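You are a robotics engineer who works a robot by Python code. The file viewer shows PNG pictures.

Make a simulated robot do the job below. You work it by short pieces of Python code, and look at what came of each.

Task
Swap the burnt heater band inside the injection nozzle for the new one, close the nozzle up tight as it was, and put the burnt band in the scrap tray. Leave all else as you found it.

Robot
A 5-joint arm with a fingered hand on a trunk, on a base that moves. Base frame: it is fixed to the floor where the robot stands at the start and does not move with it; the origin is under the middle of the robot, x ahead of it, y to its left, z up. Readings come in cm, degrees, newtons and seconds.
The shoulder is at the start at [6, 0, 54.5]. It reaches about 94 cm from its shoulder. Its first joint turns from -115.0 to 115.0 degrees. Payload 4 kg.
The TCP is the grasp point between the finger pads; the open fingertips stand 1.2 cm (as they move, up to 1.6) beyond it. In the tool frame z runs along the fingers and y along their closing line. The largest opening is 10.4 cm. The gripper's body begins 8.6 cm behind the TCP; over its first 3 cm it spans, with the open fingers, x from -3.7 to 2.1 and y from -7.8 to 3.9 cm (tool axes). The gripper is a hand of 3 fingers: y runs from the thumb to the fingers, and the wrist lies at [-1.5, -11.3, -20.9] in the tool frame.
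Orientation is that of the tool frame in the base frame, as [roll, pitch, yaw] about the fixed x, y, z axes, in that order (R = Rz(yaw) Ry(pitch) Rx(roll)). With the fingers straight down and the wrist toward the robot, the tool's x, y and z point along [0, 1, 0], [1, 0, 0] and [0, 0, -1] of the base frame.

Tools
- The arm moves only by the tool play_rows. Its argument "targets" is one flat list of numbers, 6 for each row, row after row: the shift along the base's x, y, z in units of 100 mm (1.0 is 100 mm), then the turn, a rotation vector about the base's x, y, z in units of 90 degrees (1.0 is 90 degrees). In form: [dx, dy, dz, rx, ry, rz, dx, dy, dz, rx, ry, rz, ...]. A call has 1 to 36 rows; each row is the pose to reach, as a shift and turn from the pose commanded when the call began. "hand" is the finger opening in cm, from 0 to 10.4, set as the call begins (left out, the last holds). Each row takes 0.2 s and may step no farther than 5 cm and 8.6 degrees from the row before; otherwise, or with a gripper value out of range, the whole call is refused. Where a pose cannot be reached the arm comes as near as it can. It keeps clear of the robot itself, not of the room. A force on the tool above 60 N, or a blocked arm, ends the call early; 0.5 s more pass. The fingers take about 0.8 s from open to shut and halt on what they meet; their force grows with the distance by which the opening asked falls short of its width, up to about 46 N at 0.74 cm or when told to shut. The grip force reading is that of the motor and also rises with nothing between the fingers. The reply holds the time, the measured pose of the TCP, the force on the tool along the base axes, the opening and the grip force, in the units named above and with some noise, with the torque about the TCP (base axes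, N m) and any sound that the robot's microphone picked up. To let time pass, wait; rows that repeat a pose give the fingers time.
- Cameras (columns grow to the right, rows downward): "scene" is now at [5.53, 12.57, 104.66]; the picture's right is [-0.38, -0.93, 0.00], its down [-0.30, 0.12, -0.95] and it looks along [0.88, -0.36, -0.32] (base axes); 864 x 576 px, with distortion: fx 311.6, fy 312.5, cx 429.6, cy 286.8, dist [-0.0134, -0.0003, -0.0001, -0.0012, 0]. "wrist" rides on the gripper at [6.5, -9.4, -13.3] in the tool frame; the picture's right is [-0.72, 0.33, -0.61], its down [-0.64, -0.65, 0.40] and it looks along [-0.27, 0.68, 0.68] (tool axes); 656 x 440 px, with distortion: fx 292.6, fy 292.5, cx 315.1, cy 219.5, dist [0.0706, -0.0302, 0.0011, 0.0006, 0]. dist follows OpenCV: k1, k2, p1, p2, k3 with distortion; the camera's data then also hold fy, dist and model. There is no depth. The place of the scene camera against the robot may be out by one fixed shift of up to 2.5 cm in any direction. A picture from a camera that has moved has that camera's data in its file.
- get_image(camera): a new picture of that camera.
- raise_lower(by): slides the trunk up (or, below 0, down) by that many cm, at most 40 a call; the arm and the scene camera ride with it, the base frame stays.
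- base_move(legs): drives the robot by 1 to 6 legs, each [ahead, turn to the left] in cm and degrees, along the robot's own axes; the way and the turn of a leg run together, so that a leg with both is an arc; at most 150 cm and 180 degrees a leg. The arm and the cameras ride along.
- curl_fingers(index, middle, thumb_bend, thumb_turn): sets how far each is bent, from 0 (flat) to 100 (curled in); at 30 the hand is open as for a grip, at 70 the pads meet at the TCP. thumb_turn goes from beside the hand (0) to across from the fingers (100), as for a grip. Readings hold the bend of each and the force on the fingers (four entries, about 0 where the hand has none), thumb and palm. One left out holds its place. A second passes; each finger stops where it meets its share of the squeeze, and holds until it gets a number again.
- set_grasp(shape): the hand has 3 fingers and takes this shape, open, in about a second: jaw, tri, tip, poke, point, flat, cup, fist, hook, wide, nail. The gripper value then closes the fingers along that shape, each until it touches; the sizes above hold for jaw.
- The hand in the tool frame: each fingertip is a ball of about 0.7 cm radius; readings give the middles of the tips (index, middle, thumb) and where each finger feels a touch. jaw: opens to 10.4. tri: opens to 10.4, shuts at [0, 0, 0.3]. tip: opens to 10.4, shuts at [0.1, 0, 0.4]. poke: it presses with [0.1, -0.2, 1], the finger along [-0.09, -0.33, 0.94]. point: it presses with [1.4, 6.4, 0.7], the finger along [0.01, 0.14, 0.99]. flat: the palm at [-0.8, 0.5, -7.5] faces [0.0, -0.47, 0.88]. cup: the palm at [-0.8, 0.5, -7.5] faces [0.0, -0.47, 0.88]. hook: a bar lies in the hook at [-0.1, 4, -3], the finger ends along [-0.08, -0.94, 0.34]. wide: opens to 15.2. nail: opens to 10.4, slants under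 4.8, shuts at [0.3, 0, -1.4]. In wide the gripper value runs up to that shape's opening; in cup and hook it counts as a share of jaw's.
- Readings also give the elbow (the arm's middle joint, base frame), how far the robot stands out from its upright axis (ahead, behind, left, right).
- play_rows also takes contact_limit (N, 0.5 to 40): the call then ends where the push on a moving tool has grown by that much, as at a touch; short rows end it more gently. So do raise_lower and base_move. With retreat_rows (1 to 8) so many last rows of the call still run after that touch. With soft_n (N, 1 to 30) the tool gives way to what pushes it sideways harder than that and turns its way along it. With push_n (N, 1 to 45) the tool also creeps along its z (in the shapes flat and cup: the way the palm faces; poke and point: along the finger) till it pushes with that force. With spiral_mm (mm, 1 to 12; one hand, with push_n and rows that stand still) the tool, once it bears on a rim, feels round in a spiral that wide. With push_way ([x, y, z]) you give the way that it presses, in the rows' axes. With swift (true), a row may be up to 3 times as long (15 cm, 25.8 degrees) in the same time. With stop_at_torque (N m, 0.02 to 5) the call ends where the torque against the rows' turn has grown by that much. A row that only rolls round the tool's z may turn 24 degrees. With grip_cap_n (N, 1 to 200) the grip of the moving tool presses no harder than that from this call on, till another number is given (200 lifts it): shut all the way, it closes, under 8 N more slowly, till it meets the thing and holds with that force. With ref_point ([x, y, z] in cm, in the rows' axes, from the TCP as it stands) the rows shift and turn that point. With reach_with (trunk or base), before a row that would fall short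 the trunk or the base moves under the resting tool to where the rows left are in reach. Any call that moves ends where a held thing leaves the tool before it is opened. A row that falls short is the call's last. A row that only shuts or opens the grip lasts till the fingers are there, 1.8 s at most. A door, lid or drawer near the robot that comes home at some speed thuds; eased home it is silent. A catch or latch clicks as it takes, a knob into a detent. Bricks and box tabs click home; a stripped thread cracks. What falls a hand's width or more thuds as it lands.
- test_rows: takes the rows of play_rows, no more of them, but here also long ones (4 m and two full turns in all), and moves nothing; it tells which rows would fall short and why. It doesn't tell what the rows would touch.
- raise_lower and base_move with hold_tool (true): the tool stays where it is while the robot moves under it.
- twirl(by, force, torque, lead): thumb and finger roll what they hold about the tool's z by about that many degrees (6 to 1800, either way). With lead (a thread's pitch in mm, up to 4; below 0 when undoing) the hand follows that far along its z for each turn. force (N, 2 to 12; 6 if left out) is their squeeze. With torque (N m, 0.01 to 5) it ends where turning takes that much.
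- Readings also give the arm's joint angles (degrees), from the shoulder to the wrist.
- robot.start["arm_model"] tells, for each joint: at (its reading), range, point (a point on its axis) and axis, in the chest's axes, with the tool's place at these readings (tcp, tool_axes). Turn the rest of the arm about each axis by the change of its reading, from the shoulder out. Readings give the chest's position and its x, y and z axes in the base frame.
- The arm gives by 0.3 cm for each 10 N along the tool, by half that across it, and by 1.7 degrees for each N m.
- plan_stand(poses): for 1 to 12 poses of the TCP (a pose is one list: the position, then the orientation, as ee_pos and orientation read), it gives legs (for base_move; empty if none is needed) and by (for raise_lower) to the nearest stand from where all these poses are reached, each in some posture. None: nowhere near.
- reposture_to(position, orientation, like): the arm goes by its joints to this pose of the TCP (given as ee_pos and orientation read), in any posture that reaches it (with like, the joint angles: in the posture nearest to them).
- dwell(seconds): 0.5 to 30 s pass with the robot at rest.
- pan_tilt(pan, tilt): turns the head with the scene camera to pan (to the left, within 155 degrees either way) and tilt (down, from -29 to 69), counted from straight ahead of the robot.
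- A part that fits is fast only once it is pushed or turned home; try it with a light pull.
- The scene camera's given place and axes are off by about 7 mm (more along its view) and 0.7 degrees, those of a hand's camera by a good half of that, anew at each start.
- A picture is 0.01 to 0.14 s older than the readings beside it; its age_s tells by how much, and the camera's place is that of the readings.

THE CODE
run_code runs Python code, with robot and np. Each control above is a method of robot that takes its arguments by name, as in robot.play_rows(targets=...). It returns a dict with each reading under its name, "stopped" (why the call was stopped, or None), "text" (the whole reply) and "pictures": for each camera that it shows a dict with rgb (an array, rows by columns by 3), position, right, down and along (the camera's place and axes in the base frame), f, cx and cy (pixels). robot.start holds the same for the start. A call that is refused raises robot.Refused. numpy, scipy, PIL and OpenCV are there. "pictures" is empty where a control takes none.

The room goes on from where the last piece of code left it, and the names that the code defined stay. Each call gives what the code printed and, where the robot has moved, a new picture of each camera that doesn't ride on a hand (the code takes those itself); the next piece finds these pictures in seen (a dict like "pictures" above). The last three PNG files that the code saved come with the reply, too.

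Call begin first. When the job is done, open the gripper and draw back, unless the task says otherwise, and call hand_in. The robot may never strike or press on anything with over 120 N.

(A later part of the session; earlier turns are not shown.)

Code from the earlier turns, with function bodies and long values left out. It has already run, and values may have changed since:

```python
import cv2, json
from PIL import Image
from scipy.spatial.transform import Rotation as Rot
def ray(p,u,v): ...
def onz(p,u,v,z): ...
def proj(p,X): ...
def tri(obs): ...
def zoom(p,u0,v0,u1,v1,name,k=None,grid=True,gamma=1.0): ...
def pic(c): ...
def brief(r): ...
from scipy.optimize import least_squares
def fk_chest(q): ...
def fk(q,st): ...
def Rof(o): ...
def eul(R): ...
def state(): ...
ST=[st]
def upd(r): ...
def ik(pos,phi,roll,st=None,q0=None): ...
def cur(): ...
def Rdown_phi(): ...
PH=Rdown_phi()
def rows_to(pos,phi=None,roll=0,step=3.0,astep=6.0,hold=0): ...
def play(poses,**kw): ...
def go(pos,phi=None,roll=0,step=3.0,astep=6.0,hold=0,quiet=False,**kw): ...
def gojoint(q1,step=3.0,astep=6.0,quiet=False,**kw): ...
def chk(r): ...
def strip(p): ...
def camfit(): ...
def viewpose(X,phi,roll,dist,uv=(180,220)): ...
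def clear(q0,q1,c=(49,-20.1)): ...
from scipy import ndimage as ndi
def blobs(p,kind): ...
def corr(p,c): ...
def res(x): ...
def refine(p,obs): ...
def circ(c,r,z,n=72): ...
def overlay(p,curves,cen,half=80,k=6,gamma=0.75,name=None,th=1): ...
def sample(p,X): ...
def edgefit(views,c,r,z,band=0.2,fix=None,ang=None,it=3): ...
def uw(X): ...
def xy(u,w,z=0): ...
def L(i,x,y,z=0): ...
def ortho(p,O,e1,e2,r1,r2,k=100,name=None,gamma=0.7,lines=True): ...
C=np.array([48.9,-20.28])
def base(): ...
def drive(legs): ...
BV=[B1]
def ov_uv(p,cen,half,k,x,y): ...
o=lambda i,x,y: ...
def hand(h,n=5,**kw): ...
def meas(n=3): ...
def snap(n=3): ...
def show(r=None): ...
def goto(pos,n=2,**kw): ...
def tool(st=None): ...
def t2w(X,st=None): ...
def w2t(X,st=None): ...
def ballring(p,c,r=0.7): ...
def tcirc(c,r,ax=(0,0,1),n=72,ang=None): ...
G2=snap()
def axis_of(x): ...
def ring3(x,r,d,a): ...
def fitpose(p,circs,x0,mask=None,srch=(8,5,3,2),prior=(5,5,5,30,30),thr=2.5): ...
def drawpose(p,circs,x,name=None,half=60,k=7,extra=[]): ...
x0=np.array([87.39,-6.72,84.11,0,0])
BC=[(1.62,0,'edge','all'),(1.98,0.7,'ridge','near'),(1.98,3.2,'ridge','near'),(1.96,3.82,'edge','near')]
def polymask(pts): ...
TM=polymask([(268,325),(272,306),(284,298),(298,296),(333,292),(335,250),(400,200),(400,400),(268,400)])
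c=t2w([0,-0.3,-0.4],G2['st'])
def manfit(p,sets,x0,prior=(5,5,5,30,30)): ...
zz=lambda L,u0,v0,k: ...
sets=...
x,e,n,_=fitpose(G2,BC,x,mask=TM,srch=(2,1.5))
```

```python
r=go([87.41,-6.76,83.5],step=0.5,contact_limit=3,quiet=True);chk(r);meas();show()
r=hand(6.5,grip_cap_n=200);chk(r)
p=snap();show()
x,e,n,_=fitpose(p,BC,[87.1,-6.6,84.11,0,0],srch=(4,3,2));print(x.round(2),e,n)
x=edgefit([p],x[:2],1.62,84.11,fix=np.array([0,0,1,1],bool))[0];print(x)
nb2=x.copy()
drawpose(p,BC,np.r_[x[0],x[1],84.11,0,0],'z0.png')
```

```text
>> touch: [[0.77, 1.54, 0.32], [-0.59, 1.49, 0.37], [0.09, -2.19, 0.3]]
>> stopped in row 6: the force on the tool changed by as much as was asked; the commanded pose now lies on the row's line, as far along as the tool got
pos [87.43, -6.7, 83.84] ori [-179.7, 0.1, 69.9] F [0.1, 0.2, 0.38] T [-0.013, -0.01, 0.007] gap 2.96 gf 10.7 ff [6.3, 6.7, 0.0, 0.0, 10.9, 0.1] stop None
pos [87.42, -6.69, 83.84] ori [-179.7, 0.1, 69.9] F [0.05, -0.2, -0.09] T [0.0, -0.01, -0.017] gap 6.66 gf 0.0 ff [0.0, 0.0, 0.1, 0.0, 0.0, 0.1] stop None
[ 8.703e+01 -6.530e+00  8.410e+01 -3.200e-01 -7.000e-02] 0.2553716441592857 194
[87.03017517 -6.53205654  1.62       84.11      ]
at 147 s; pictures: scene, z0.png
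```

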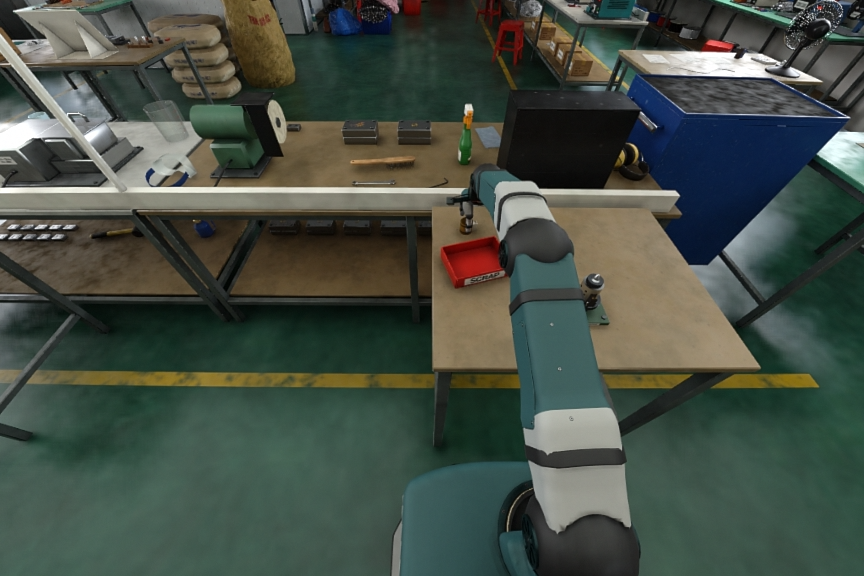

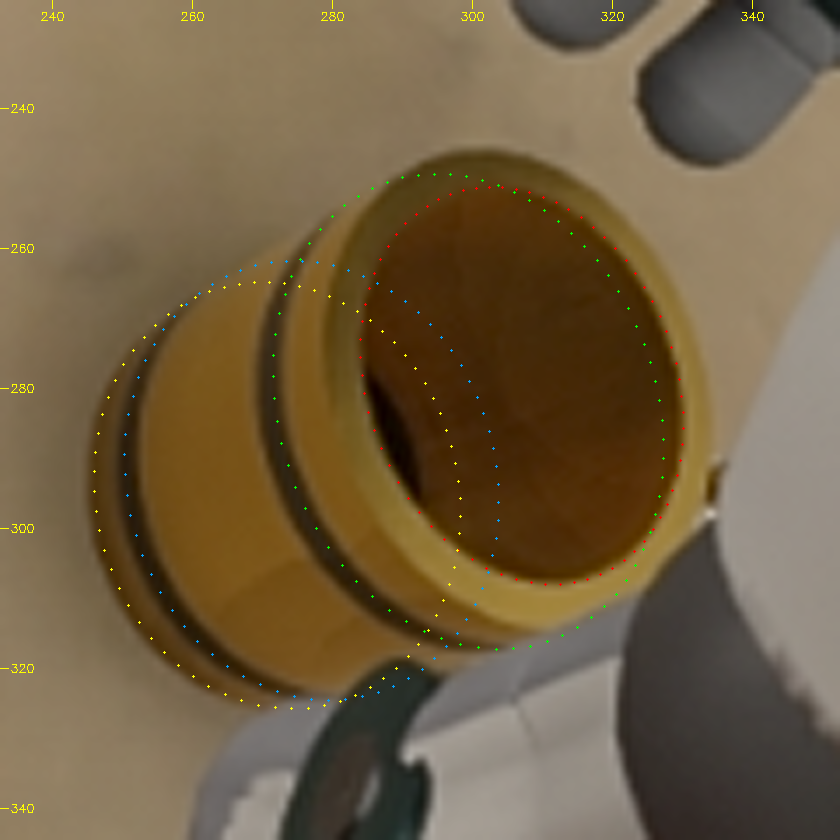

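```python
def ydir(): 
    y=tool()[1][:,1].copy();y[2]=0;return y/np.linalg.norm(y)
goto(np.array([nb2[0],nb2[1],82.6])+0.3*ydir(),contact_limit=5,step=1)
r=hand(0,n=8,grip_cap_n=20);chk(r)
p=snap();show();print(ST[0]['fingertips'])
TM=polymask([(268,325),(272,306),(284,298),(298,296),(333,292),(335,250),(400,200),(400,400),(268,400)])
x,e,n,_=fitpose(p,BC,[nb2[0],nb2[1],84.11,0,0],mask=TM,srch=(3,2,1.5));print(x.round(2),e,n,w2t(x[:3]).round(2))
a=drawpose(p,BC,x,k=5);xt=w2t(x[:3])
p0=np.array(ST[0]['ee_pos'])
r=go(p0+[0,0,2],step=0.4,quiet=True);chk(r)
p=snap();show();print(ST[0]['fingertips'])
x,e,n,_=fitpose(p,BC,[*t2w(xt),0,0],mask=TM,srch=(3,2,1.5));print(x.round(2),e,n,w2t(x[:3]).round(2))
b=drawpose(p,BC,x,k=5);Image.fromarray(np.hstack([a,b])).save('m.png')
```

```text
pos [87.32, -6.62, 82.64] ori [179.9, -0.1, 69.7] F [-0.13, 0.11, -0.17] T [0.003, -0.007, -0.01] gap 6.67 gf 0.1 ff [0.0, 0.1, 0.0, 0.0, 0.1, 0.0] stop None
>> touch: [[0.67, 1.54, 0.36], [-0.6, 1.71, 0.47], [0.01, -2.07, 0.18]]
pos [87.32, -6.63, 82.63] ori [179.9, -0.1, 69.7] F [-0.09, 0.04, 0.06] T [-0.007, 0.003, 0.007] gap 3.01 gf 13.9 ff [5.7, 6.8, 0.1, 0.0, 12.5, 0.0] stop None
[[ 0.85  2.02  0.42]
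 [-0.88  2.01  0.38]
 [ 0.02 -2.62  0.26]]
[86.91 -6.45 84.36  1.24 -0.15] 0.2815345099571121 92 [ 0.03 -0.44 -1.73]
>> touch: [[0.63, 1.59, 0.35], [-0.69, 1.73, 0.35], [0.06, -2.09, 0.34]]
pos [87.25, -6.59, 84.5] ori [179.9, -0.1, 69.7] F [0.12, -0.04, -0.78] T [0.013, 0.017, 0.0] gap 2.95 gf 20.0 ff [9.3, 9.1, 0.1, 0.0, 18.9, 0.0] stop None
[[ 0.85        2.02        0.42      ]
 [-0.88        2.01        0.38      ]
 [ 0.07       -2.55333333  0.29666667]]
[86.91 -6.36 86.28  1.04 -0.63] 0.19051460822459976 89 [ 0.1  -0.39 -1.78]
at 162 s; pictures: scene, m.png
```

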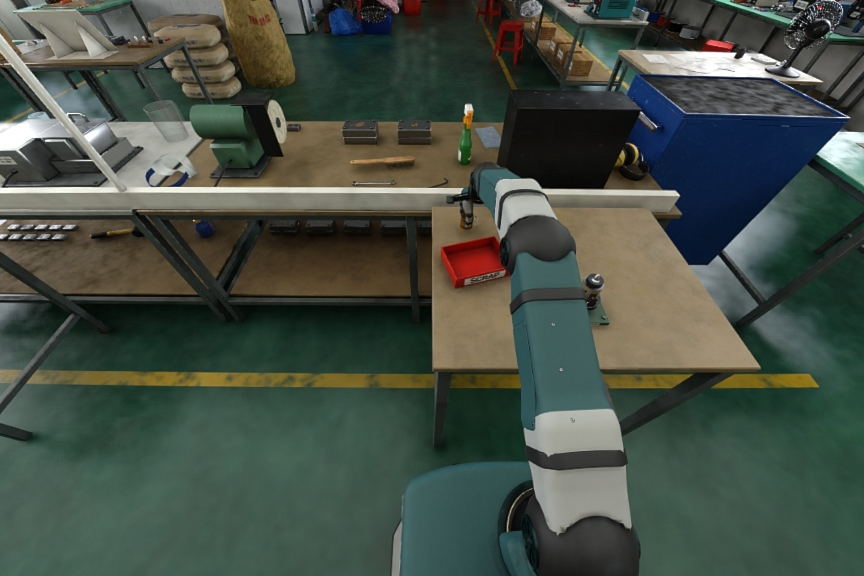

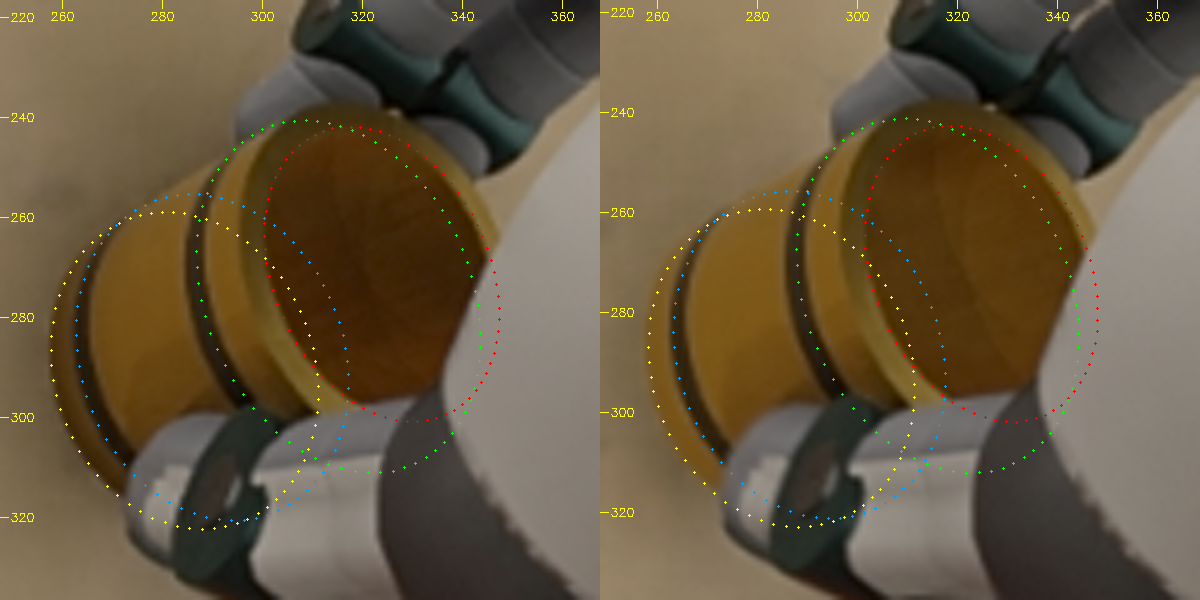

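```python
XT_NEW=w2t(x[:3]);YAW_PICK=ST[0]['orientation'][2];print(YAW_PICK)
r=go(xy(80,28,100),step=1.5)
r=go(xy(48,24.5,106),step=2.5);chk(r)
upd(robot.pan_tilt(pan=0,tilt=55))
drive([[-4,0],[0,89.6],[25,0]])
Image.fromarray(pic('wrist')['rgb']).save('w.png');meas(1);show()
```

```text
69.69999999999999
{'t': 164.3, 'stopped': None, 'ee_pos': [84.61, -5.34, 99.98], 'orientation': [179.9, 0.3, 70.5], 'contact_force': [0.1, 0.0, -0.8], 'ft_torque': [0.01, -0.01, -0.01], 'finger_gap': 2.93, 'grasp_force': 20.1, 'joint angles': [-2.7, 47.1, 0.0, 51.4, 0.0, 44.4, -0.3], 'robot x, y, heading': [8.46, 20.73, -22.6]}
{'t': 168.1, 'stopped': None, 'ee_pos': [53.74, 3.74, 106.07], 'orientation': [179.8, -0.1, 67.4], 'contact_force': [0.0, 0.2, -1.4], 'ft_torque': [0.04, 0.0, 0.04], 'finger_gap': 2.9, 'grasp_force': 20.0, 'joint angles': [0.0, -12.4, 0.0, 123.1, 0.0, 32.2, 0.1], 'robot x, y, heading': [8.46, 20.73, -22.6]}
>> touch: [[0.56, 1.6, 0.44], [-0.49, 1.76, 0.3], [-0.06, -2.1, 0.29]]
>> touch: [[0.61, 1.57, 0.36], [-0.72, 1.7, 0.49], [0.0, -2.03, 0.28]]
base (array([-4.5, 47.2]), np.float64(90.8)) None [54.1, 28.6, 32.6, 32.6]
pos [31.14, 90.57, 106.04] ori [180.0, -0.1, 157.7] F [0.09, 0.26, -0.79] T [0.02, 0.03, -0.01] gap 2.9 gf 20.1 ff [10.8, 9.8, 0.0, 0.1, 18.4, 0.0] stop None
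at 176 s; pictures: scene, w.png
```

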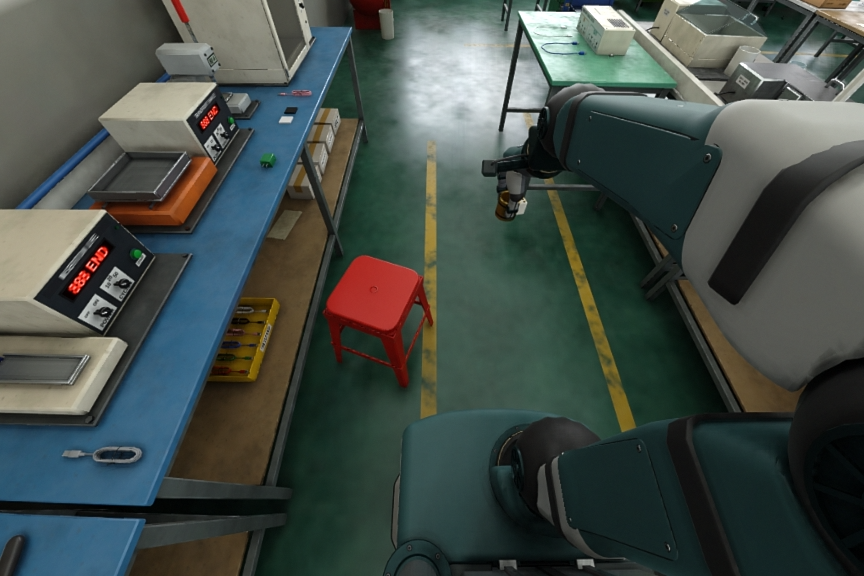

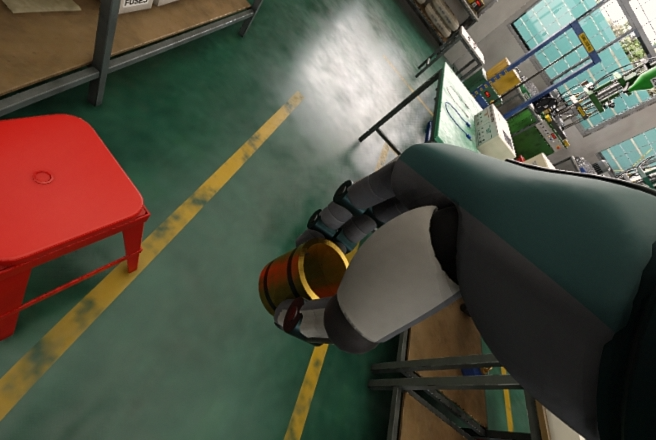

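```python
p=seen['scene'];print([uw(onz(p,*a,0)).round(0) for a in [(404,387),(432,323),(339,362)]])
drive([[63,-90.8]])
r=drive([[0,-84]])
```

```text
[array([-34.,  95.]), array([-22., 128.]), array([-67., 106.])]
>> touch: [[0.67, 1.66, 0.49], [-0.65, 1.83, 0.44], [-0.06, -1.95, 0.33]]
>> cut short: leg 1
base (array([35.3, 88.6]), np.float64(1.1)) None [54.1, 28.6, 32.6, 32.6]
>> touch: [[0.73, 1.6, 0.39], [-0.73, 1.79, 0.25], [0.05, -1.92, 0.24]]
base (array([35.3, 88.5]), np.float64(-81.4)) None [54.1, 28.6, 32.6, 32.6]
at 185 s; pictures: scene
```

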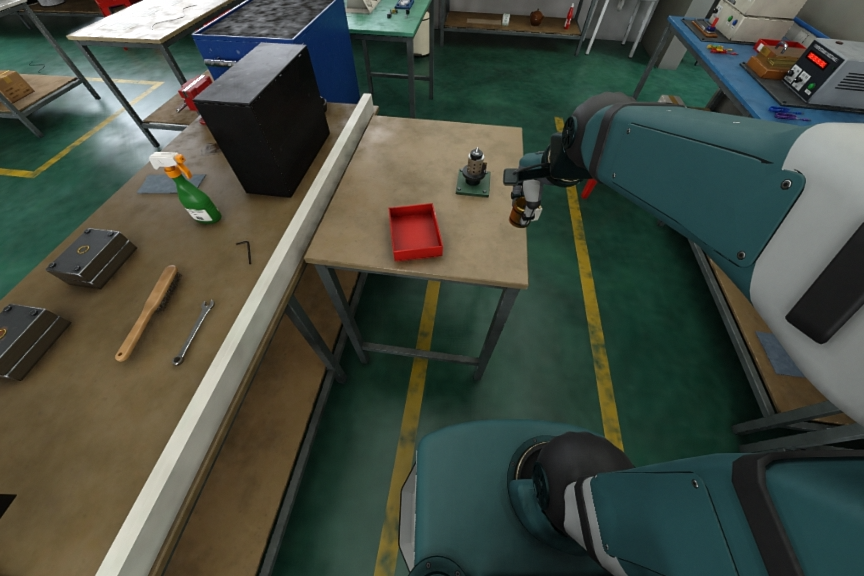

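```python
SP=xy(45.6,17.3)
r=go(SP+[0,0,100],step=2.5);chk(r)
goto(SP+[0,0,85],step=2)
p=snap();x,e,n,_=fitpose(p,BC,[*t2w(XT_NEW),0,0],mask=TM,srch=(3,2,1.5));print(x.round(2),e,n,w2t(x[:3]).round(2))
drawpose(p,BC,x,'z0.png')
print(ST[0]['orientation'][2]-90+23)
```

```text
{'t': 187.7, 'stopped': None, 'ee_pos': [48.89, -1.95, 99.75], 'orientation': [179.9, 0.0, -16.0], 'contact_force': [-0.2, -0.6, -0.6], 'ft_torque': [0.03, -0.03, -0.01], 'finger_gap': 2.89, 'grasp_force': 20.4, 'joint angles': [1.5, 29.7, 0.0, 80.7, 0.0, 32.6, 0.0], 'robot x, y, heading': [67.13, 68.03, -104.5]}
>> touch: [[0.68, 1.66, 0.34], [-0.73, 1.81, 0.3], [0.01, -2.06, 0.35]]
>> touch: [[0.63, 1.64, 0.38], [-0.62, 1.82, 0.4], [-0.04, -2.01, 0.34]]
>> touch: [[0.7, 1.77, 0.38], [-0.7, 1.82, 0.29], [-0.07, -1.94, 0.27]]
>> touch: [[0.78, 1.67, 0.38], [-0.73, 1.86, 0.31], [-0.08, -2.0, 0.22]]
pos [48.86, -1.84, 84.94] ori [179.9, 0.1, -16.1] F [-0.15, 0.07, -0.78] T [-0.01, -0.013, 0.013] gap 2.89 gf 20.4 ff [10.3, 10.6, 0.0, 0.0, 17.6, 0.0] stop None
[49.14 -1.38 87.08  3.5   1.04] 0.39640756340939254 80 [ 0.14 -0.52 -2.14]
-83.1
at 197 s; pictures: scene, z0.png
```

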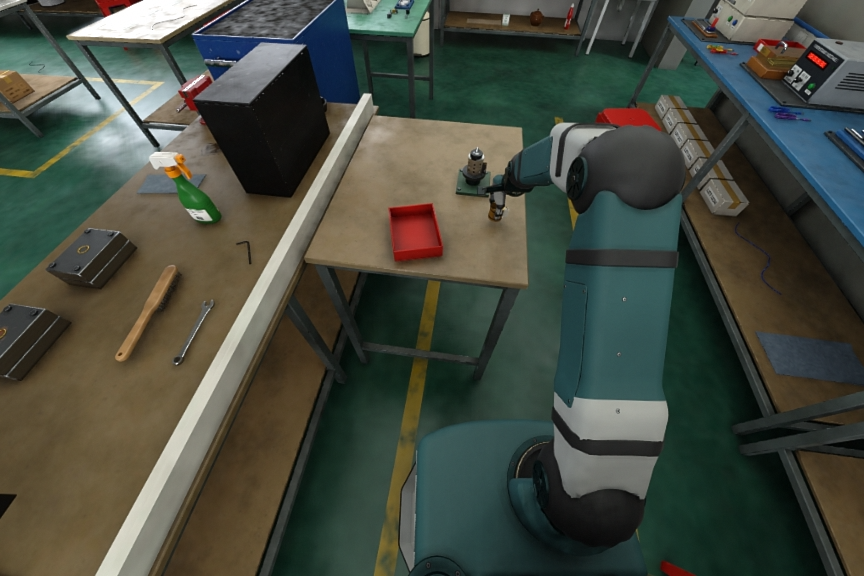

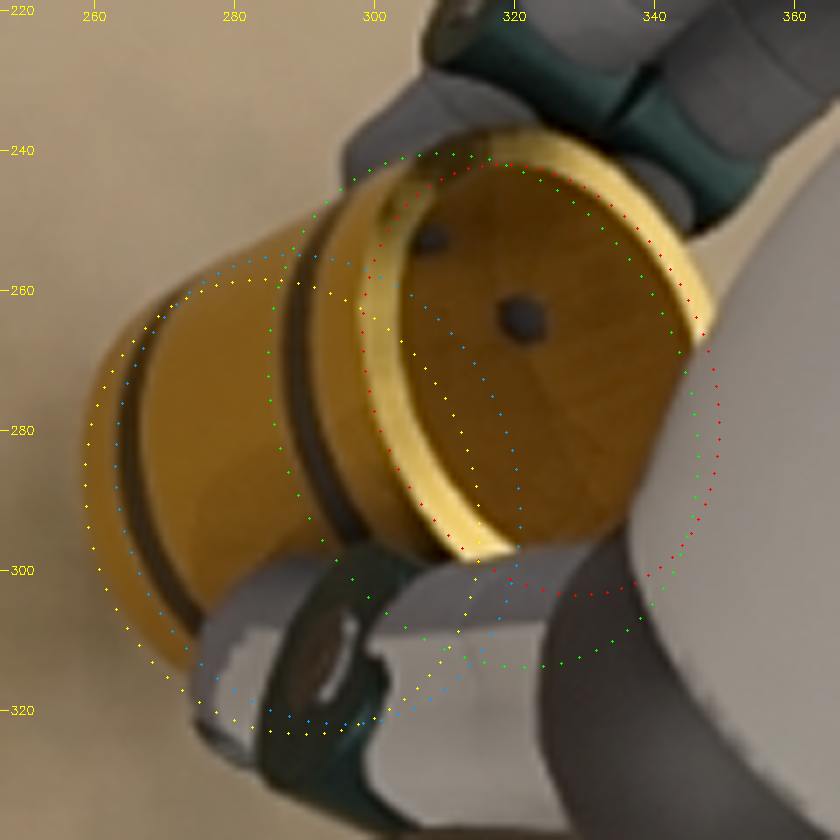

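```python
r=go(SP+[0,0,82.0],step=0.4,contact_limit=3,quiet=True);chk(r);meas();show()
r=hand(6.5);chk(r)
r=go(SP+[0,0,90],step=1.5,quiet=True)
NV=[snap()];show()
az=tool()[1]
r=go(SP+[0,0,90]-7*az[:,0]+3*az[:,1],quiet=True);NV.append(snap())
r=go(SP+[0,0,91]-9*az[:,0]-3*az[:,1],quiet=True);NV.append(snap())
cen=SP+[0,0,83]
Image.fromarray(np.hstack([overlay(q,[],cen,half=55,k=4) for q in NV])).save('m.png')
```

```text
>> touch: [[0.68, 1.51, 0.36], [-0.74, 1.83, 0.47], [-0.01, -2.0, 0.26]]
>> stopped in row 8: the force on the tool changed by as much as was asked; the commanded pose now lies on the row's line, as far along as the tool got
pos [48.6, -1.86, 82.6] ori [-179.5, 0.2, -16.0] F [0.02, -0.11, 0.52] T [-0.013, 0.013, 0.01] gap 2.88 gf 20.1 ff [11.0, 11.7, 0.0, 0.0, 18.6, 0.0] stop None
pos [48.7, -1.75, 90.09] ori [-179.9, 0.0, -16.1] F [0.15, -0.05, -0.02] T [0.013, -0.003, 0.017] gap 6.43 gf 0.1 ff [0.0, 0.1, 0.0, 0.1, 0.0, 0.0] stop None
at 210 s; pictures: scene, m.png
```

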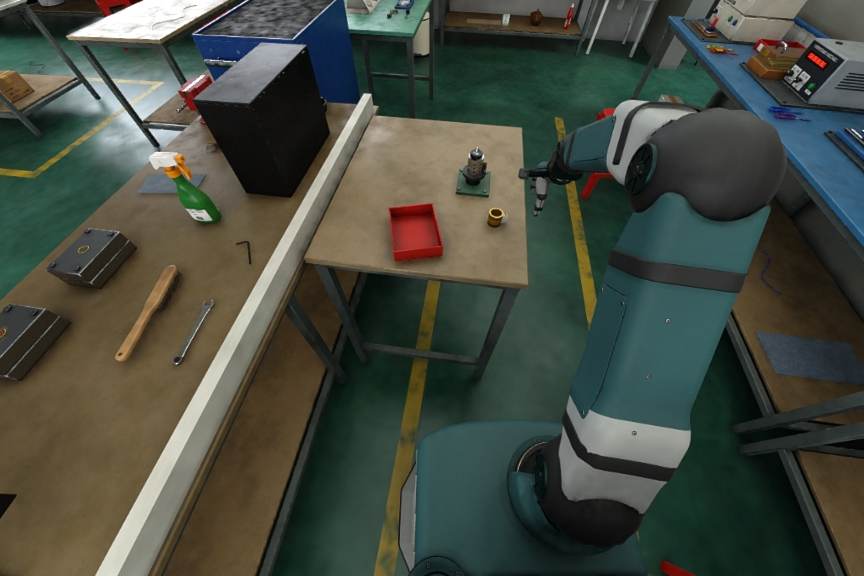

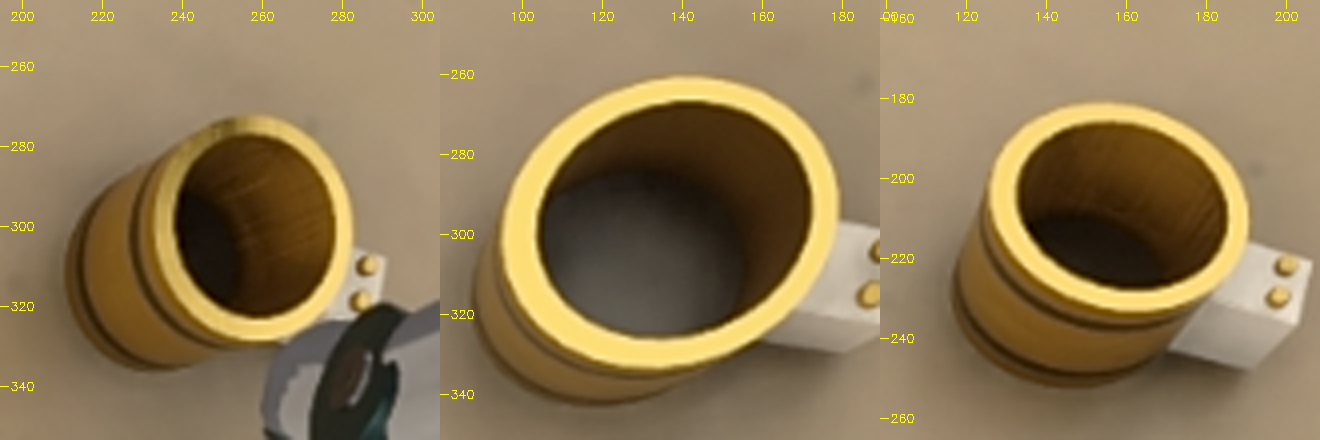

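```python
def darkhole(p,c,z,r=1.62):
    # inner rim by polarity (dark inside -> bright outside), subpixel
    x=np.array([c[0],c[1]],float)
    for band in (0.6,0.3,0.15):
        a=np.radians(np.arange(0,360,4.));t=np.linspace(-band,band,41)
        X=np.stack([x[0]+(r+t[None])*np.cos(a)[:,None],x[1]+(r+t[None])*np.sin(a)[:,None],z+0*t[None]*a[:,None]],2)
        I=sample(p,X).astype(float).sum(2);g=ndi.gaussian_filter1d(I,2,axis=1,order=1);j=g.argmax(1);Q=X[np.arange(len(a)),j][:,:2]
        s=least_squares(lambda y:np.hypot(*(Q-y[:2]).T)-y[2],[*x,r],loss='cauchy',f_scale=0.03);x=s.x[:2]
    return s.x
def screws(p,c,z,dirg,k=60):
    # orthographic patch round the block top, find the two brass screws
    d=np.array([np.cos(np.radians(dirg)),np.sin(np.radians(dirg)),0]);l=np.array([-d[1],d[0],0])
    a=np.arange(2.45,3.35,1/k);b=np.arange(-1.3,1.3,1/k)
    X=np.array([c[0],c[1],z])+a[:,None,None]*d+b[None,:,None]*l
    I=sample(p,X).astype(float);y=(I[...,0]-I[...,2])/(I.sum(2)+30);m=y>(y.max()+np.median(y))/2
    L,n=ndi.label(m);ar=ndi.sum(m,L,range(1,n+1));o=np.argsort(-ar)[:2]+1
    P=np.array([X[L==i].mean(0) for i in o]);mid=P.mean(0)
    return np.degrees(np.arctan2(mid[1]-c[1],mid[0]-c[0])),np.hypot(*(mid[:2]-c[:2])),np.linalg.norm(P[0]-P[-1]),I.astype(np.uint8)
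for q in NV:
    x=darkhole(q,SP+[0.1,0.4,0],84.11);s_=screws(q,x,83.17,177);print(x.round(2),np.round(s_[:3],2),(s_[0]+23)%360)
NBC=x[:2]
```

```text
[48.6  -1.74  1.62] [176.26   2.86   0.73] 199.25735712061206
[48.63 -1.75  1.63] [177.45   2.92   0.68] 200.4474655409122
[48.57 -1.81  1.62] [176.41   2.94   0.7 ] 199.41295787524518
at 210 s; pictures: none, as the robot has not moved
```

```python
s_=ST[0];c_=np.array(s_['chest position']);A_=np.array(s_['chest axes'])
r=go(np.array(s_['ee_pos'])*[1,1,0]+[0,0,102],quiet=True)
r=go((c_+48*A_[0]+1.5*A_[1])*[1,1,0]+[0,0,106]);chk(r)
h=base()[1]
drive([[0,-180-h]])
h=(base()[1]+360)%360
drive([[63,270-h]])
```

```text
{'t': 213.5, 'stopped': None, 'ee_pos': [56.33, 20.84, 105.94], 'orientation': [179.4, 0.3, -14.4], 'contact_force': [-0.9, -0.1, -0.5], 'ft_torque': [0.03, -0.03, 0.01], 'finger_gap': 6.43, 'grasp_force': 0.0, 'joint angles': [0.3, -13.0, 0.0, 124.0, 0.0, 31.4, -0.5], 'robot x, y, heading': [67.13, 68.02, -104.5]}
base (array([35.3, 88.5]), np.float64(180.4)) None [55.0, 28.6, 32.6, 32.6]
>> cut short: leg 1
base (array([-4.8, 47.2]), np.float64(-88.8)) None [55.0, 28.6, 32.6, 32.6]
at 223 s; pictures: scene
```

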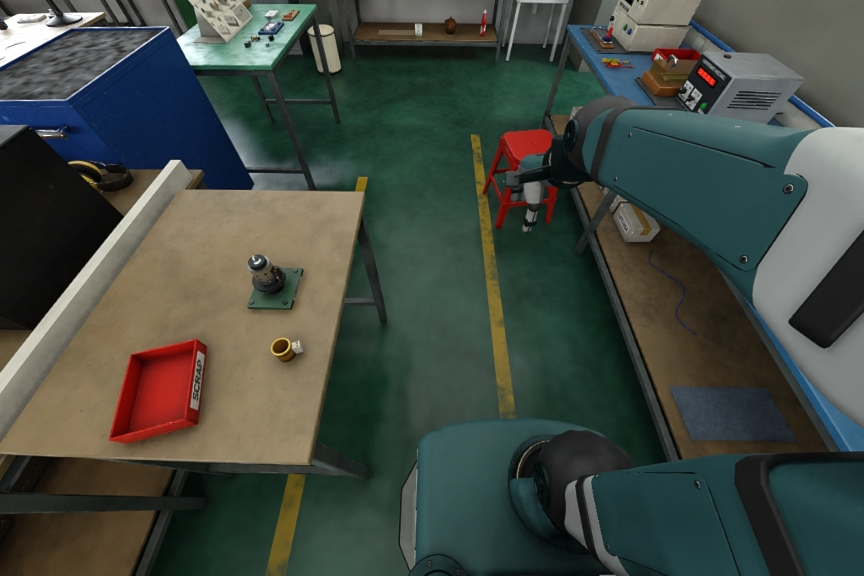

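```python
def driveto(u,w,hf):
    meas(2);b,h=base();d=np.array([u,w])-b;a=np.degrees(np.arctan2(d[1],d[0]));wrap=lambda x:(x+180)%360-180
    drive([[0,float(wrap(a-h))],[float(np.linalg.norm(d)),0]])
    drive([[0,float(wrap(hf-base()[1]))]])
driveto(-7.5,-1.05,0)
meas(3)
def azi(X):
    q,R,e=ik(np.array([X[0],X[1],88.]),PH,0);return eul(R)[2]-90+23
print('An',azi(C),'As',azi(NBC),ST[0]['chest position'])
upd(robot.pan_tilt(pan=-12,tilt=45))
```

```text
base (array([-7.8, -1.1]), np.float64(-93.6)) None [55.0, 28.6, 32.6, 32.6]
base (array([-7.8, -1.1]), np.float64(-1.1)) None [55.0, 28.6, 32.6, 32.6]
An 0.1603848866212303 As 19.717837489013974 [ -7.64   2.05 101.92]
at 234 s; pictures: scene
```

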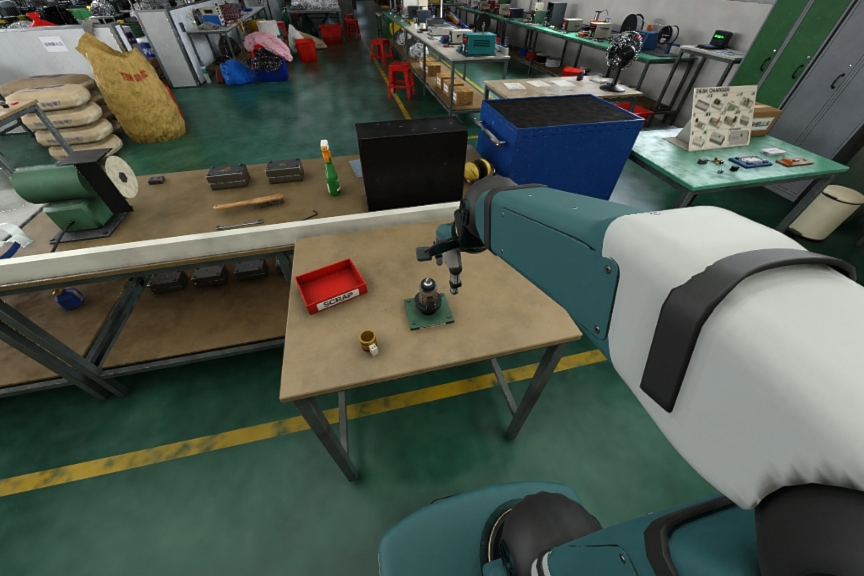

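```python
r=go(xy(50,0.4,118),quiet=True);chk(r)
r=upd(robot.raise_lower(by=-18));chk(r);print(r['chest position'],r['ee_pos'])
upd(robot.pan_tilt(pan=-12,tilt=38))
upd(robot.set_grasp(shape='tip'));hand(5.6,grip_cap_n=200)
goto([*C,96.5])
p=snap();N0=p
for nm,r_,z_ in [('nut',1.8,91.18),('sleeve',2.35,90.01),('flange',3.676,84.85)]:
    print(nm,edgefit([p],C,r_,z_,band=0.25,fix=np.array([0,0,1,1],bool)))
overlay(p,[circ(C,1.8,91.18),circ(C,2.35,90.01),circ(C,3.68,84.85)],[*C,89],half=80,k=6,name='z0.png')
```

```text
[-7.73, 2.14, 84.24] [46.13, -19.2, 99.76]
pos [48.87, -20.27, 96.51] ori [-179.7, 0.1, 67.1] F [-0.24, -0.03, 0.03] T [0.013, -0.003, -0.013] gap 5.58 gf 0.0 ff [0.1, 0.0, 0.0, 0.0, 0.0, 0.0] stop None
nut (array([ 48.91563938, -20.29941565,   1.8       ,  91.18      ]), np.float64(0.023050207423599645), 69)
sleeve (array([ 48.91271683, -20.30377875,   2.35      ,  90.01      ]), np.float64(0.0263981580874173), 63)
flange (array([ 48.96239076, -20.31042594,   3.676     ,  84.85      ]), np.float64(0.012494992024657092), 60)
at 250 s; pictures: scene, z0.png
```

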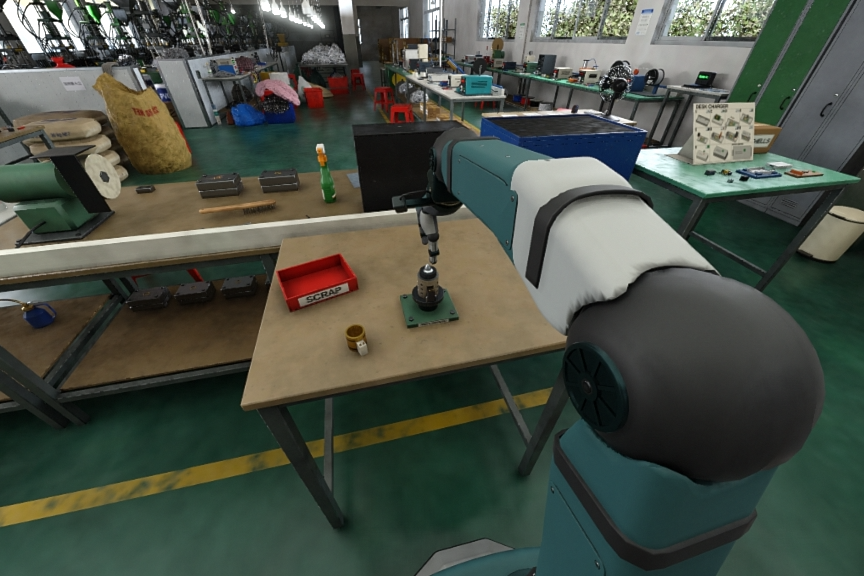

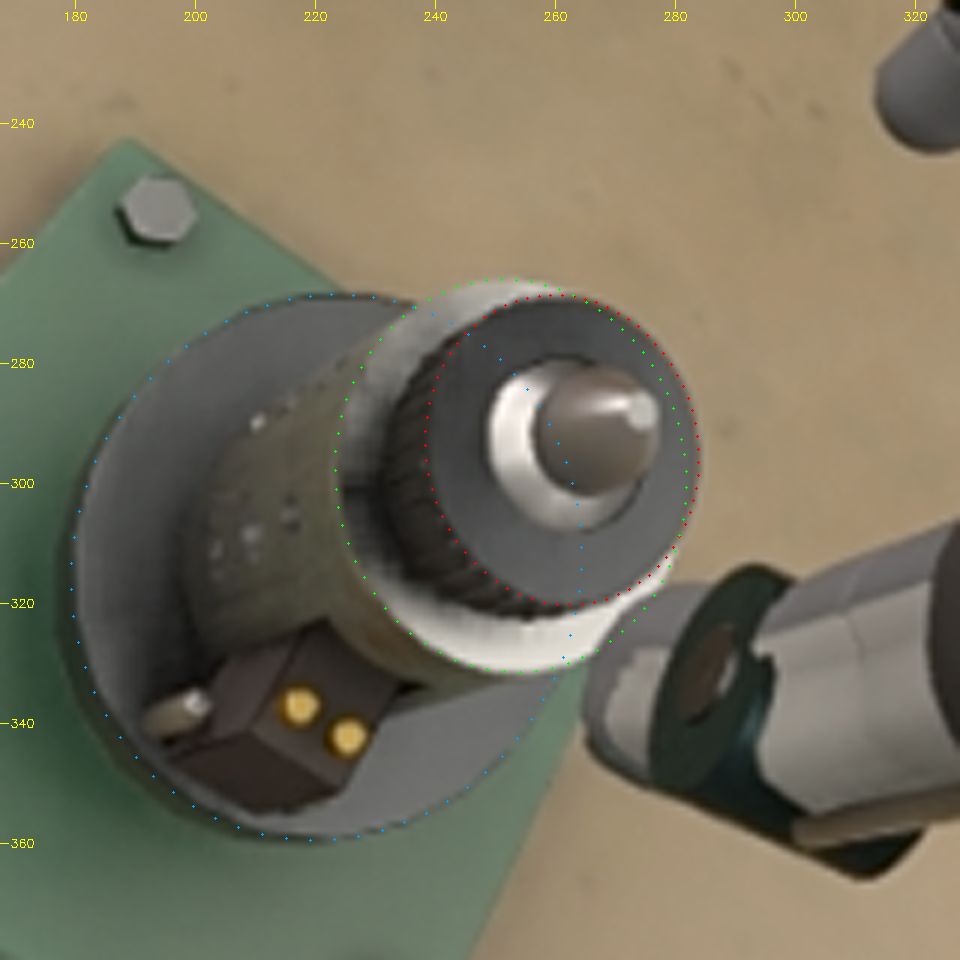

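```python
C=np.array([48.91,-20.29])
goto([*C,91.15],contact_limit=4,step=1)
N1=snap()
r=hand(0,n=8,grip_cap_n=6);chk(r)
N2=snap();show();print(ST[0]['fingertips'])
cv=[circ(C,1.8,91.18),circ(C,2.35,90.01)]
Image.fromarray(np.hstack([overlay(q,cv,[*C,90],half=65,k=5) for q in (N1,N2)])).save('m.png')
```

```text
pos [48.89, -20.3, 91.07] ori [-179.9, 0.0, 67.1] F [-0.06, -0.27, -0.05] T [-0.013, -0.007, -0.013] gap 5.58 gf 0.0 ff [0.0, 0.0, 0.0, 0.0, 0.0, 0.0] stop None
>> touch: [[0.12, 1.97, 0.54], -, [0.11, -1.85, 0.27]]
pos [48.9, -20.32, 91.09] ori [-179.9, 0.0, 67.1] F [0.45, -1.2, 0.56] T [-0.02, -0.07, -0.007] gap 3.22 gf 6.0 ff [7.0, 0.0, 0.0, 0.0, 4.8, 0.0] stop None
[[-0.02  2.27  0.37]
 [-0.81 -0.31 -5.78]
 [ 0.   -2.32  0.38]]
at 265 s; pictures: scene, m.png
```

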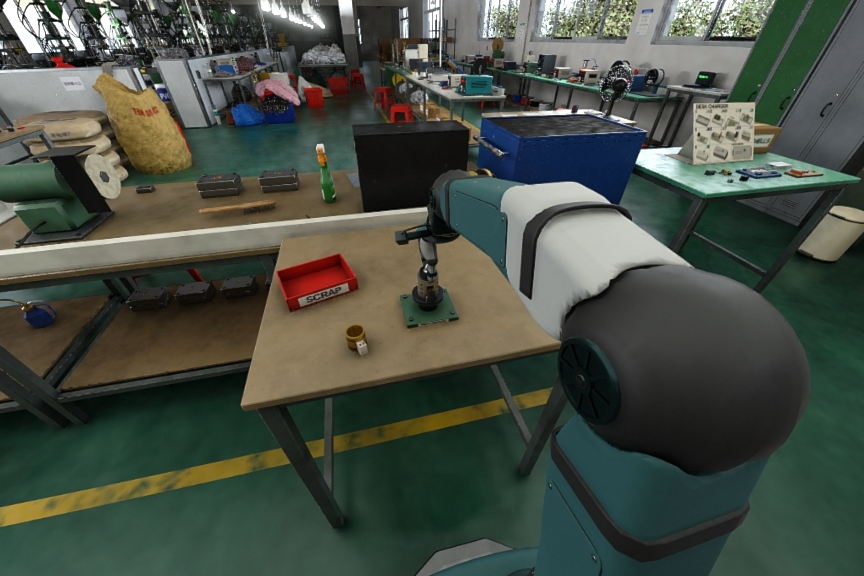

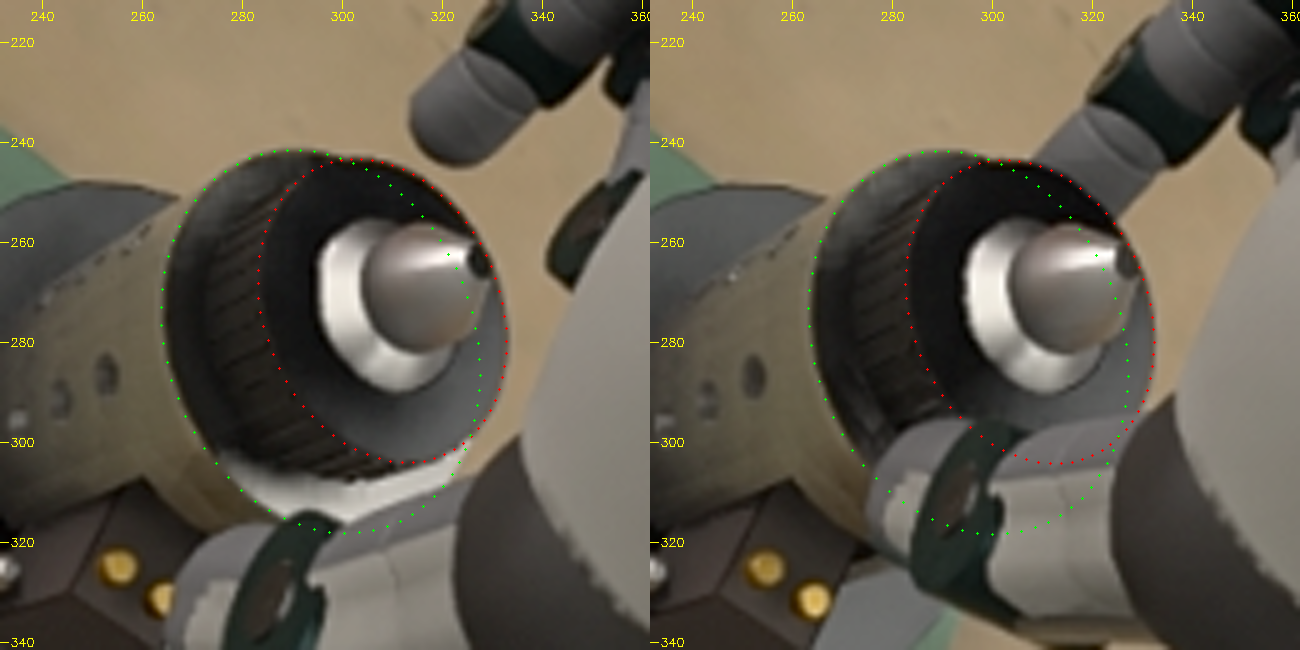

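```python
hand(4.4,grip_cap_n=200)
goto([*C,91.2])
N3=snap()
r=upd(robot.twirl(by=-45,force=10,lead=-2));print(r['text'])
N4=snap();show()
Image.fromarray(np.hstack([overlay(q,cv,[*C,90],half=65,k=5,gamma=0.55) for q in (N3,N4)])).save('m.png')
```

```text
pos [48.9, -20.29, 91.28] ori [179.9, 0.1, 67.2] F [0.09, 0.04, -0.23] T [0.0, 0.023, -0.003] gap 4.28 gf 0.0 ff [0.0, 0.0, 0.0, 0.0, 0.0, 0.0] stop None
t: 277.6
ee_pos: [48.94, -20.29, 91.27]
orientation: [179.8, 0.1, 67.2]
contact_force: [1.1, 0.3, -1.0]
mean force: [1.21, -0.16, 0.13]
ft_torque: [-0.04, -0.04, 0.02]
finger_gap: 3.06
grasp_force: 4.9
shape: tip
bend: [57.0, 100.0, 57.0, 100.0]
finger forces: [5.0, 0.0, 0.1, 0.1, 3.7, 0.0]
fingertips: [[-0.01, 2.33, 0.43], [-0.9, -0.31, -5.83], [0.09, -2.46, 0.28]]
touch: [[-0.01, 1.84, 0.44], -, [0.03, -1.82, 0.34]]
joint angles: [-1.4, 7.4, 0.0, 97.2, 0.0, 38.1, 0.1]
elbow: [5.25, -3.45, 117.44]
trunk travel left (down, up): [-35.4, 63.6]
robot x, y, heading: [-7.38, 1.9, -24.0]
stands out: [65.4, 28.6, 32.6, 32.6]
chest position: [-7.71, 2.14, 84.24]
chest axes: [[0.9125, -0.409, -0.0002], [0.409, 0.9125, -0.0001], [0.0002, 0.0001, 1.0]]
head pan, tilt: [-12.0, 38.0]
fingers rolled: 0.0
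strokes: 0
stopped: the wrist has no room to roll
pos [48.96, -20.17, 91.19] ori [179.9, -0.2, 67.0] F [1.45, 1.98, 0.35] T [-0.02, -0.087, 0.037] gap 2.8 gf 46.0 ff [29.4, 0.0, 0.0, 0.0, 28.3, 0.1] stop None
at 279 s; pictures: scene, m.png
```

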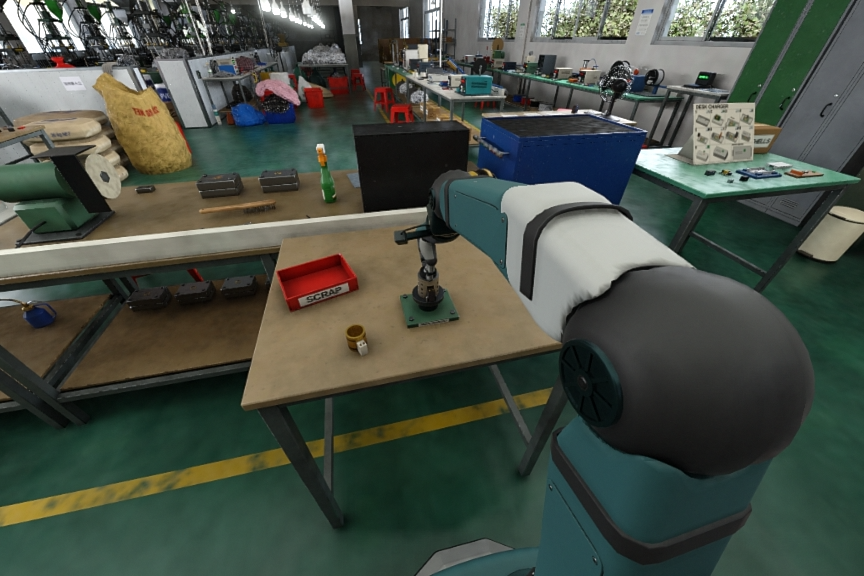

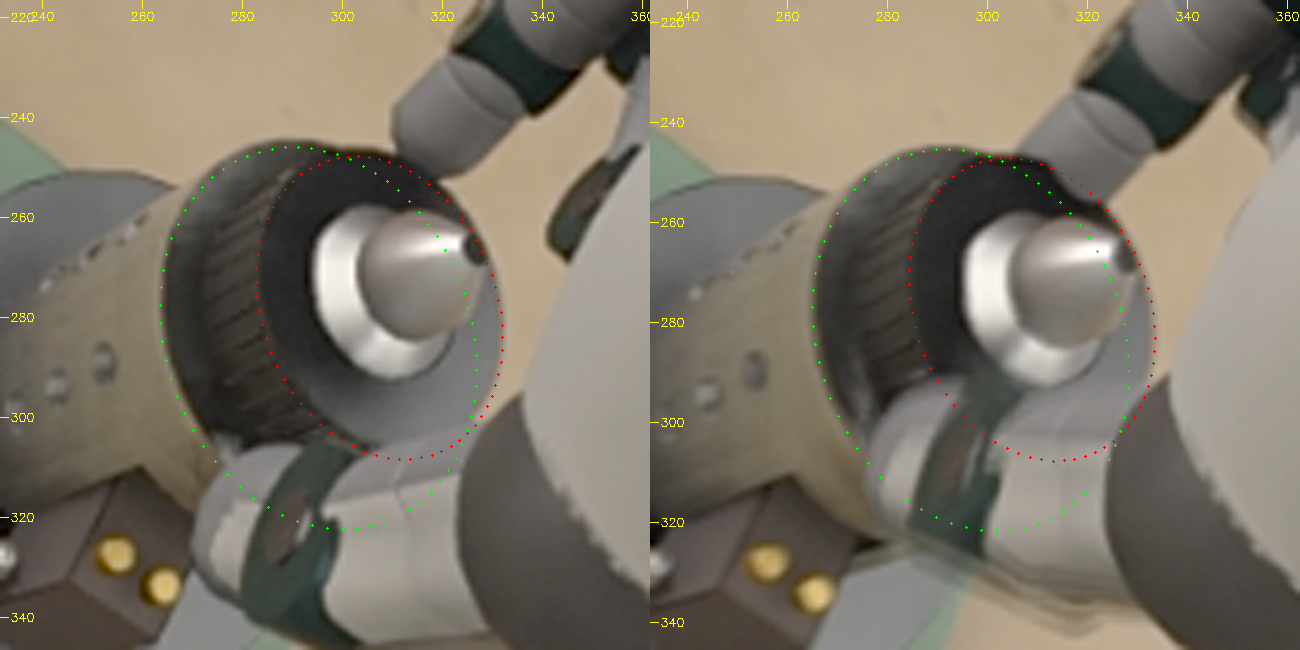

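```python
hand(4.8,grip_cap_n=200)
goto([*C,96])
PIV=np.array([0,0,0.37])
def lpose(P,rho,piv=PIV):
    al=np.degrees(np.arctan2(0.79856*np.cos(np.radians(rho)),0.60181));phi=90+al
    st=ST[0];q0=st['joint angles']
    mk=lambda x:[x[0],x[1],0,x[2],0,phi-x[1]-x[2],rho]
    def f(x):
        p,R,_=fk(mk(x),st);return p+R@piv-P
    s=least_squares(f,[q0[0],q0[1],q0[3]]);p,R,_=fk(mk(s.x),st);return p,R
def yawof(R): return np.degrees(np.arctan2(R[1,1],R[0,1]))+23
for rho in (-60,-45,-30,0,30,45,60):
    p,R=lpose(np.array([*C,91]),rho);print(rho,'yaw',round(yawof(R),1),'y_z',R[2,1].round(3),'lean',np.degrees(np.arccos(-R[2,2])).round(1))
CMD=[None]
def sync(n=3):
    meas(n);CMD[0]=tool()
def playc(poses,**kw):
    p0,R0=CMD[0];T=[]
    for p,R in poses: T+=list((p-p0)/10)+list(Rot.from_matrix(R@R0.T).as_rotvec()/(np.pi/2))
    r=upd(robot.play_rows(targets=[float(x) for x in T],**kw))
    CMD[0]=poses[-1] if not r['stopped'] else tool()
    for l in r['text'].split('\n'):
        if l.startswith(('out of reach','stopped','sound','heard')) or 'sound' in l: print('>>',l)
    return r
def sweep(P0,P1,r0,r1,step=5,hold=0,**kw):
    n=int(max(1,np.ceil(abs(r1-r0)/step),np.ceil(np.linalg.norm(np.array(P1)-P0)/1.0)));P0=np.array(P0,float);P1=np.array(P1,float)
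    poses=[lpose(P0+(P1-P0)*i/n,r0+(r1-r0)*i/n) for i in range(1,n+1)]
    return playc(poses+[poses[-1]]*hold,**kw)
def pinfo(P=None):
    p,R=tool();s=ST[0];pv=p+R@PIV
    F=np.array(s.get('mean force',s['contact_force']));T=np.array(s['ft_torque'])
    Tz=T[2]+np.cross((p-np.array([*C,pv[2]]))/100,F)[2]
    print('piv',(pv-[*C,0]).round(2),'yaw',round(yawof(R),1),'yz',R[2,1].round(3),'F',F.round(1),'T',T.round(2),'Tz',round(Tz,3),'gap',round(float(s['finger_gap']),2),'ff',np.round(s['finger forces'],1)[[0,4]])
sync();P=np.array([*C,95.6]);r0=0
for r1 in (40,20,-20,-40,0):
    sweep(P,P,r0,r1);meas(2);pinfo();r0=r1
    if abs(r1)==40: Image.fromarray(pic('scene')['rgb'][150:350,330:560]).resize((690,600)).save(f's{r1}.png')
```

```text
pos [48.95, -20.31, 95.99] ori [180.0, 0.3, 67.6] F [-0.1, 0.07, -0.2] T [0.02, 0.003, -0.007] gap 4.9 gf 0.1 ff [0.0, 0.1, 0.0, 0.0, 0.0, 0.1] stop None
-60 yaw 48.0 y_z 0.0 lean 46.2
-45 yaw 37.7 y_z 0.0 lean 31.0
-30 yaw 25.8 y_z 0.0 lean 19.2
0 yaw 0.1 y_z 0.0 lean 0.2
30 yaw -25.2 y_z 0.0 lean 19.2
45 yaw -36.6 y_z 0.0 lean 31.0
60 yaw -46.3 y_z 0.0 lean 46.2
piv [-2.700e-01 -9.000e-02  9.558e+01] yaw -33.1 yz -0.002 F [ 0.3  0.  -0.2] T [0.01 0.02 0.01] Tz 0.01 gap 4.9 ff [0.  0.1]
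piv [-1.000e-01 -3.000e-02  9.545e+01] yaw -17.6 yz -0.003 F [-0.   0.   0.2] T [-0.    0.02  0.02] Tz 0.02 gap 4.9 ff [0. 0.]
piv [-6.000e-02 -1.600e-01  9.561e+01] yaw 17.2 yz -0.003 F [ 0.  -0.  -0.1] T [ 0.02 -0.   -0.  ] Tz -0.005 gap 4.9 ff [0. 0.]
piv [-1.700e-01 -4.000e-02  9.558e+01] yaw 33.6 yz -0.005 F [-0.   0.  -0.3] T [ 0.   -0.    0.01] Tz 0.01 gap 4.9 ff [0. 0.]
piv [-1.200e-01  3.000e-02  9.561e+01] yaw -0.1 yz -0.005 F [ 0.1 -0.1  0.2] T [ 0.02 -0.01 -0.  ] Tz -0.005 gap 4.9 ff [0. 0.]
at 303 s; pictures: scene, s40.png, s-40.png
```

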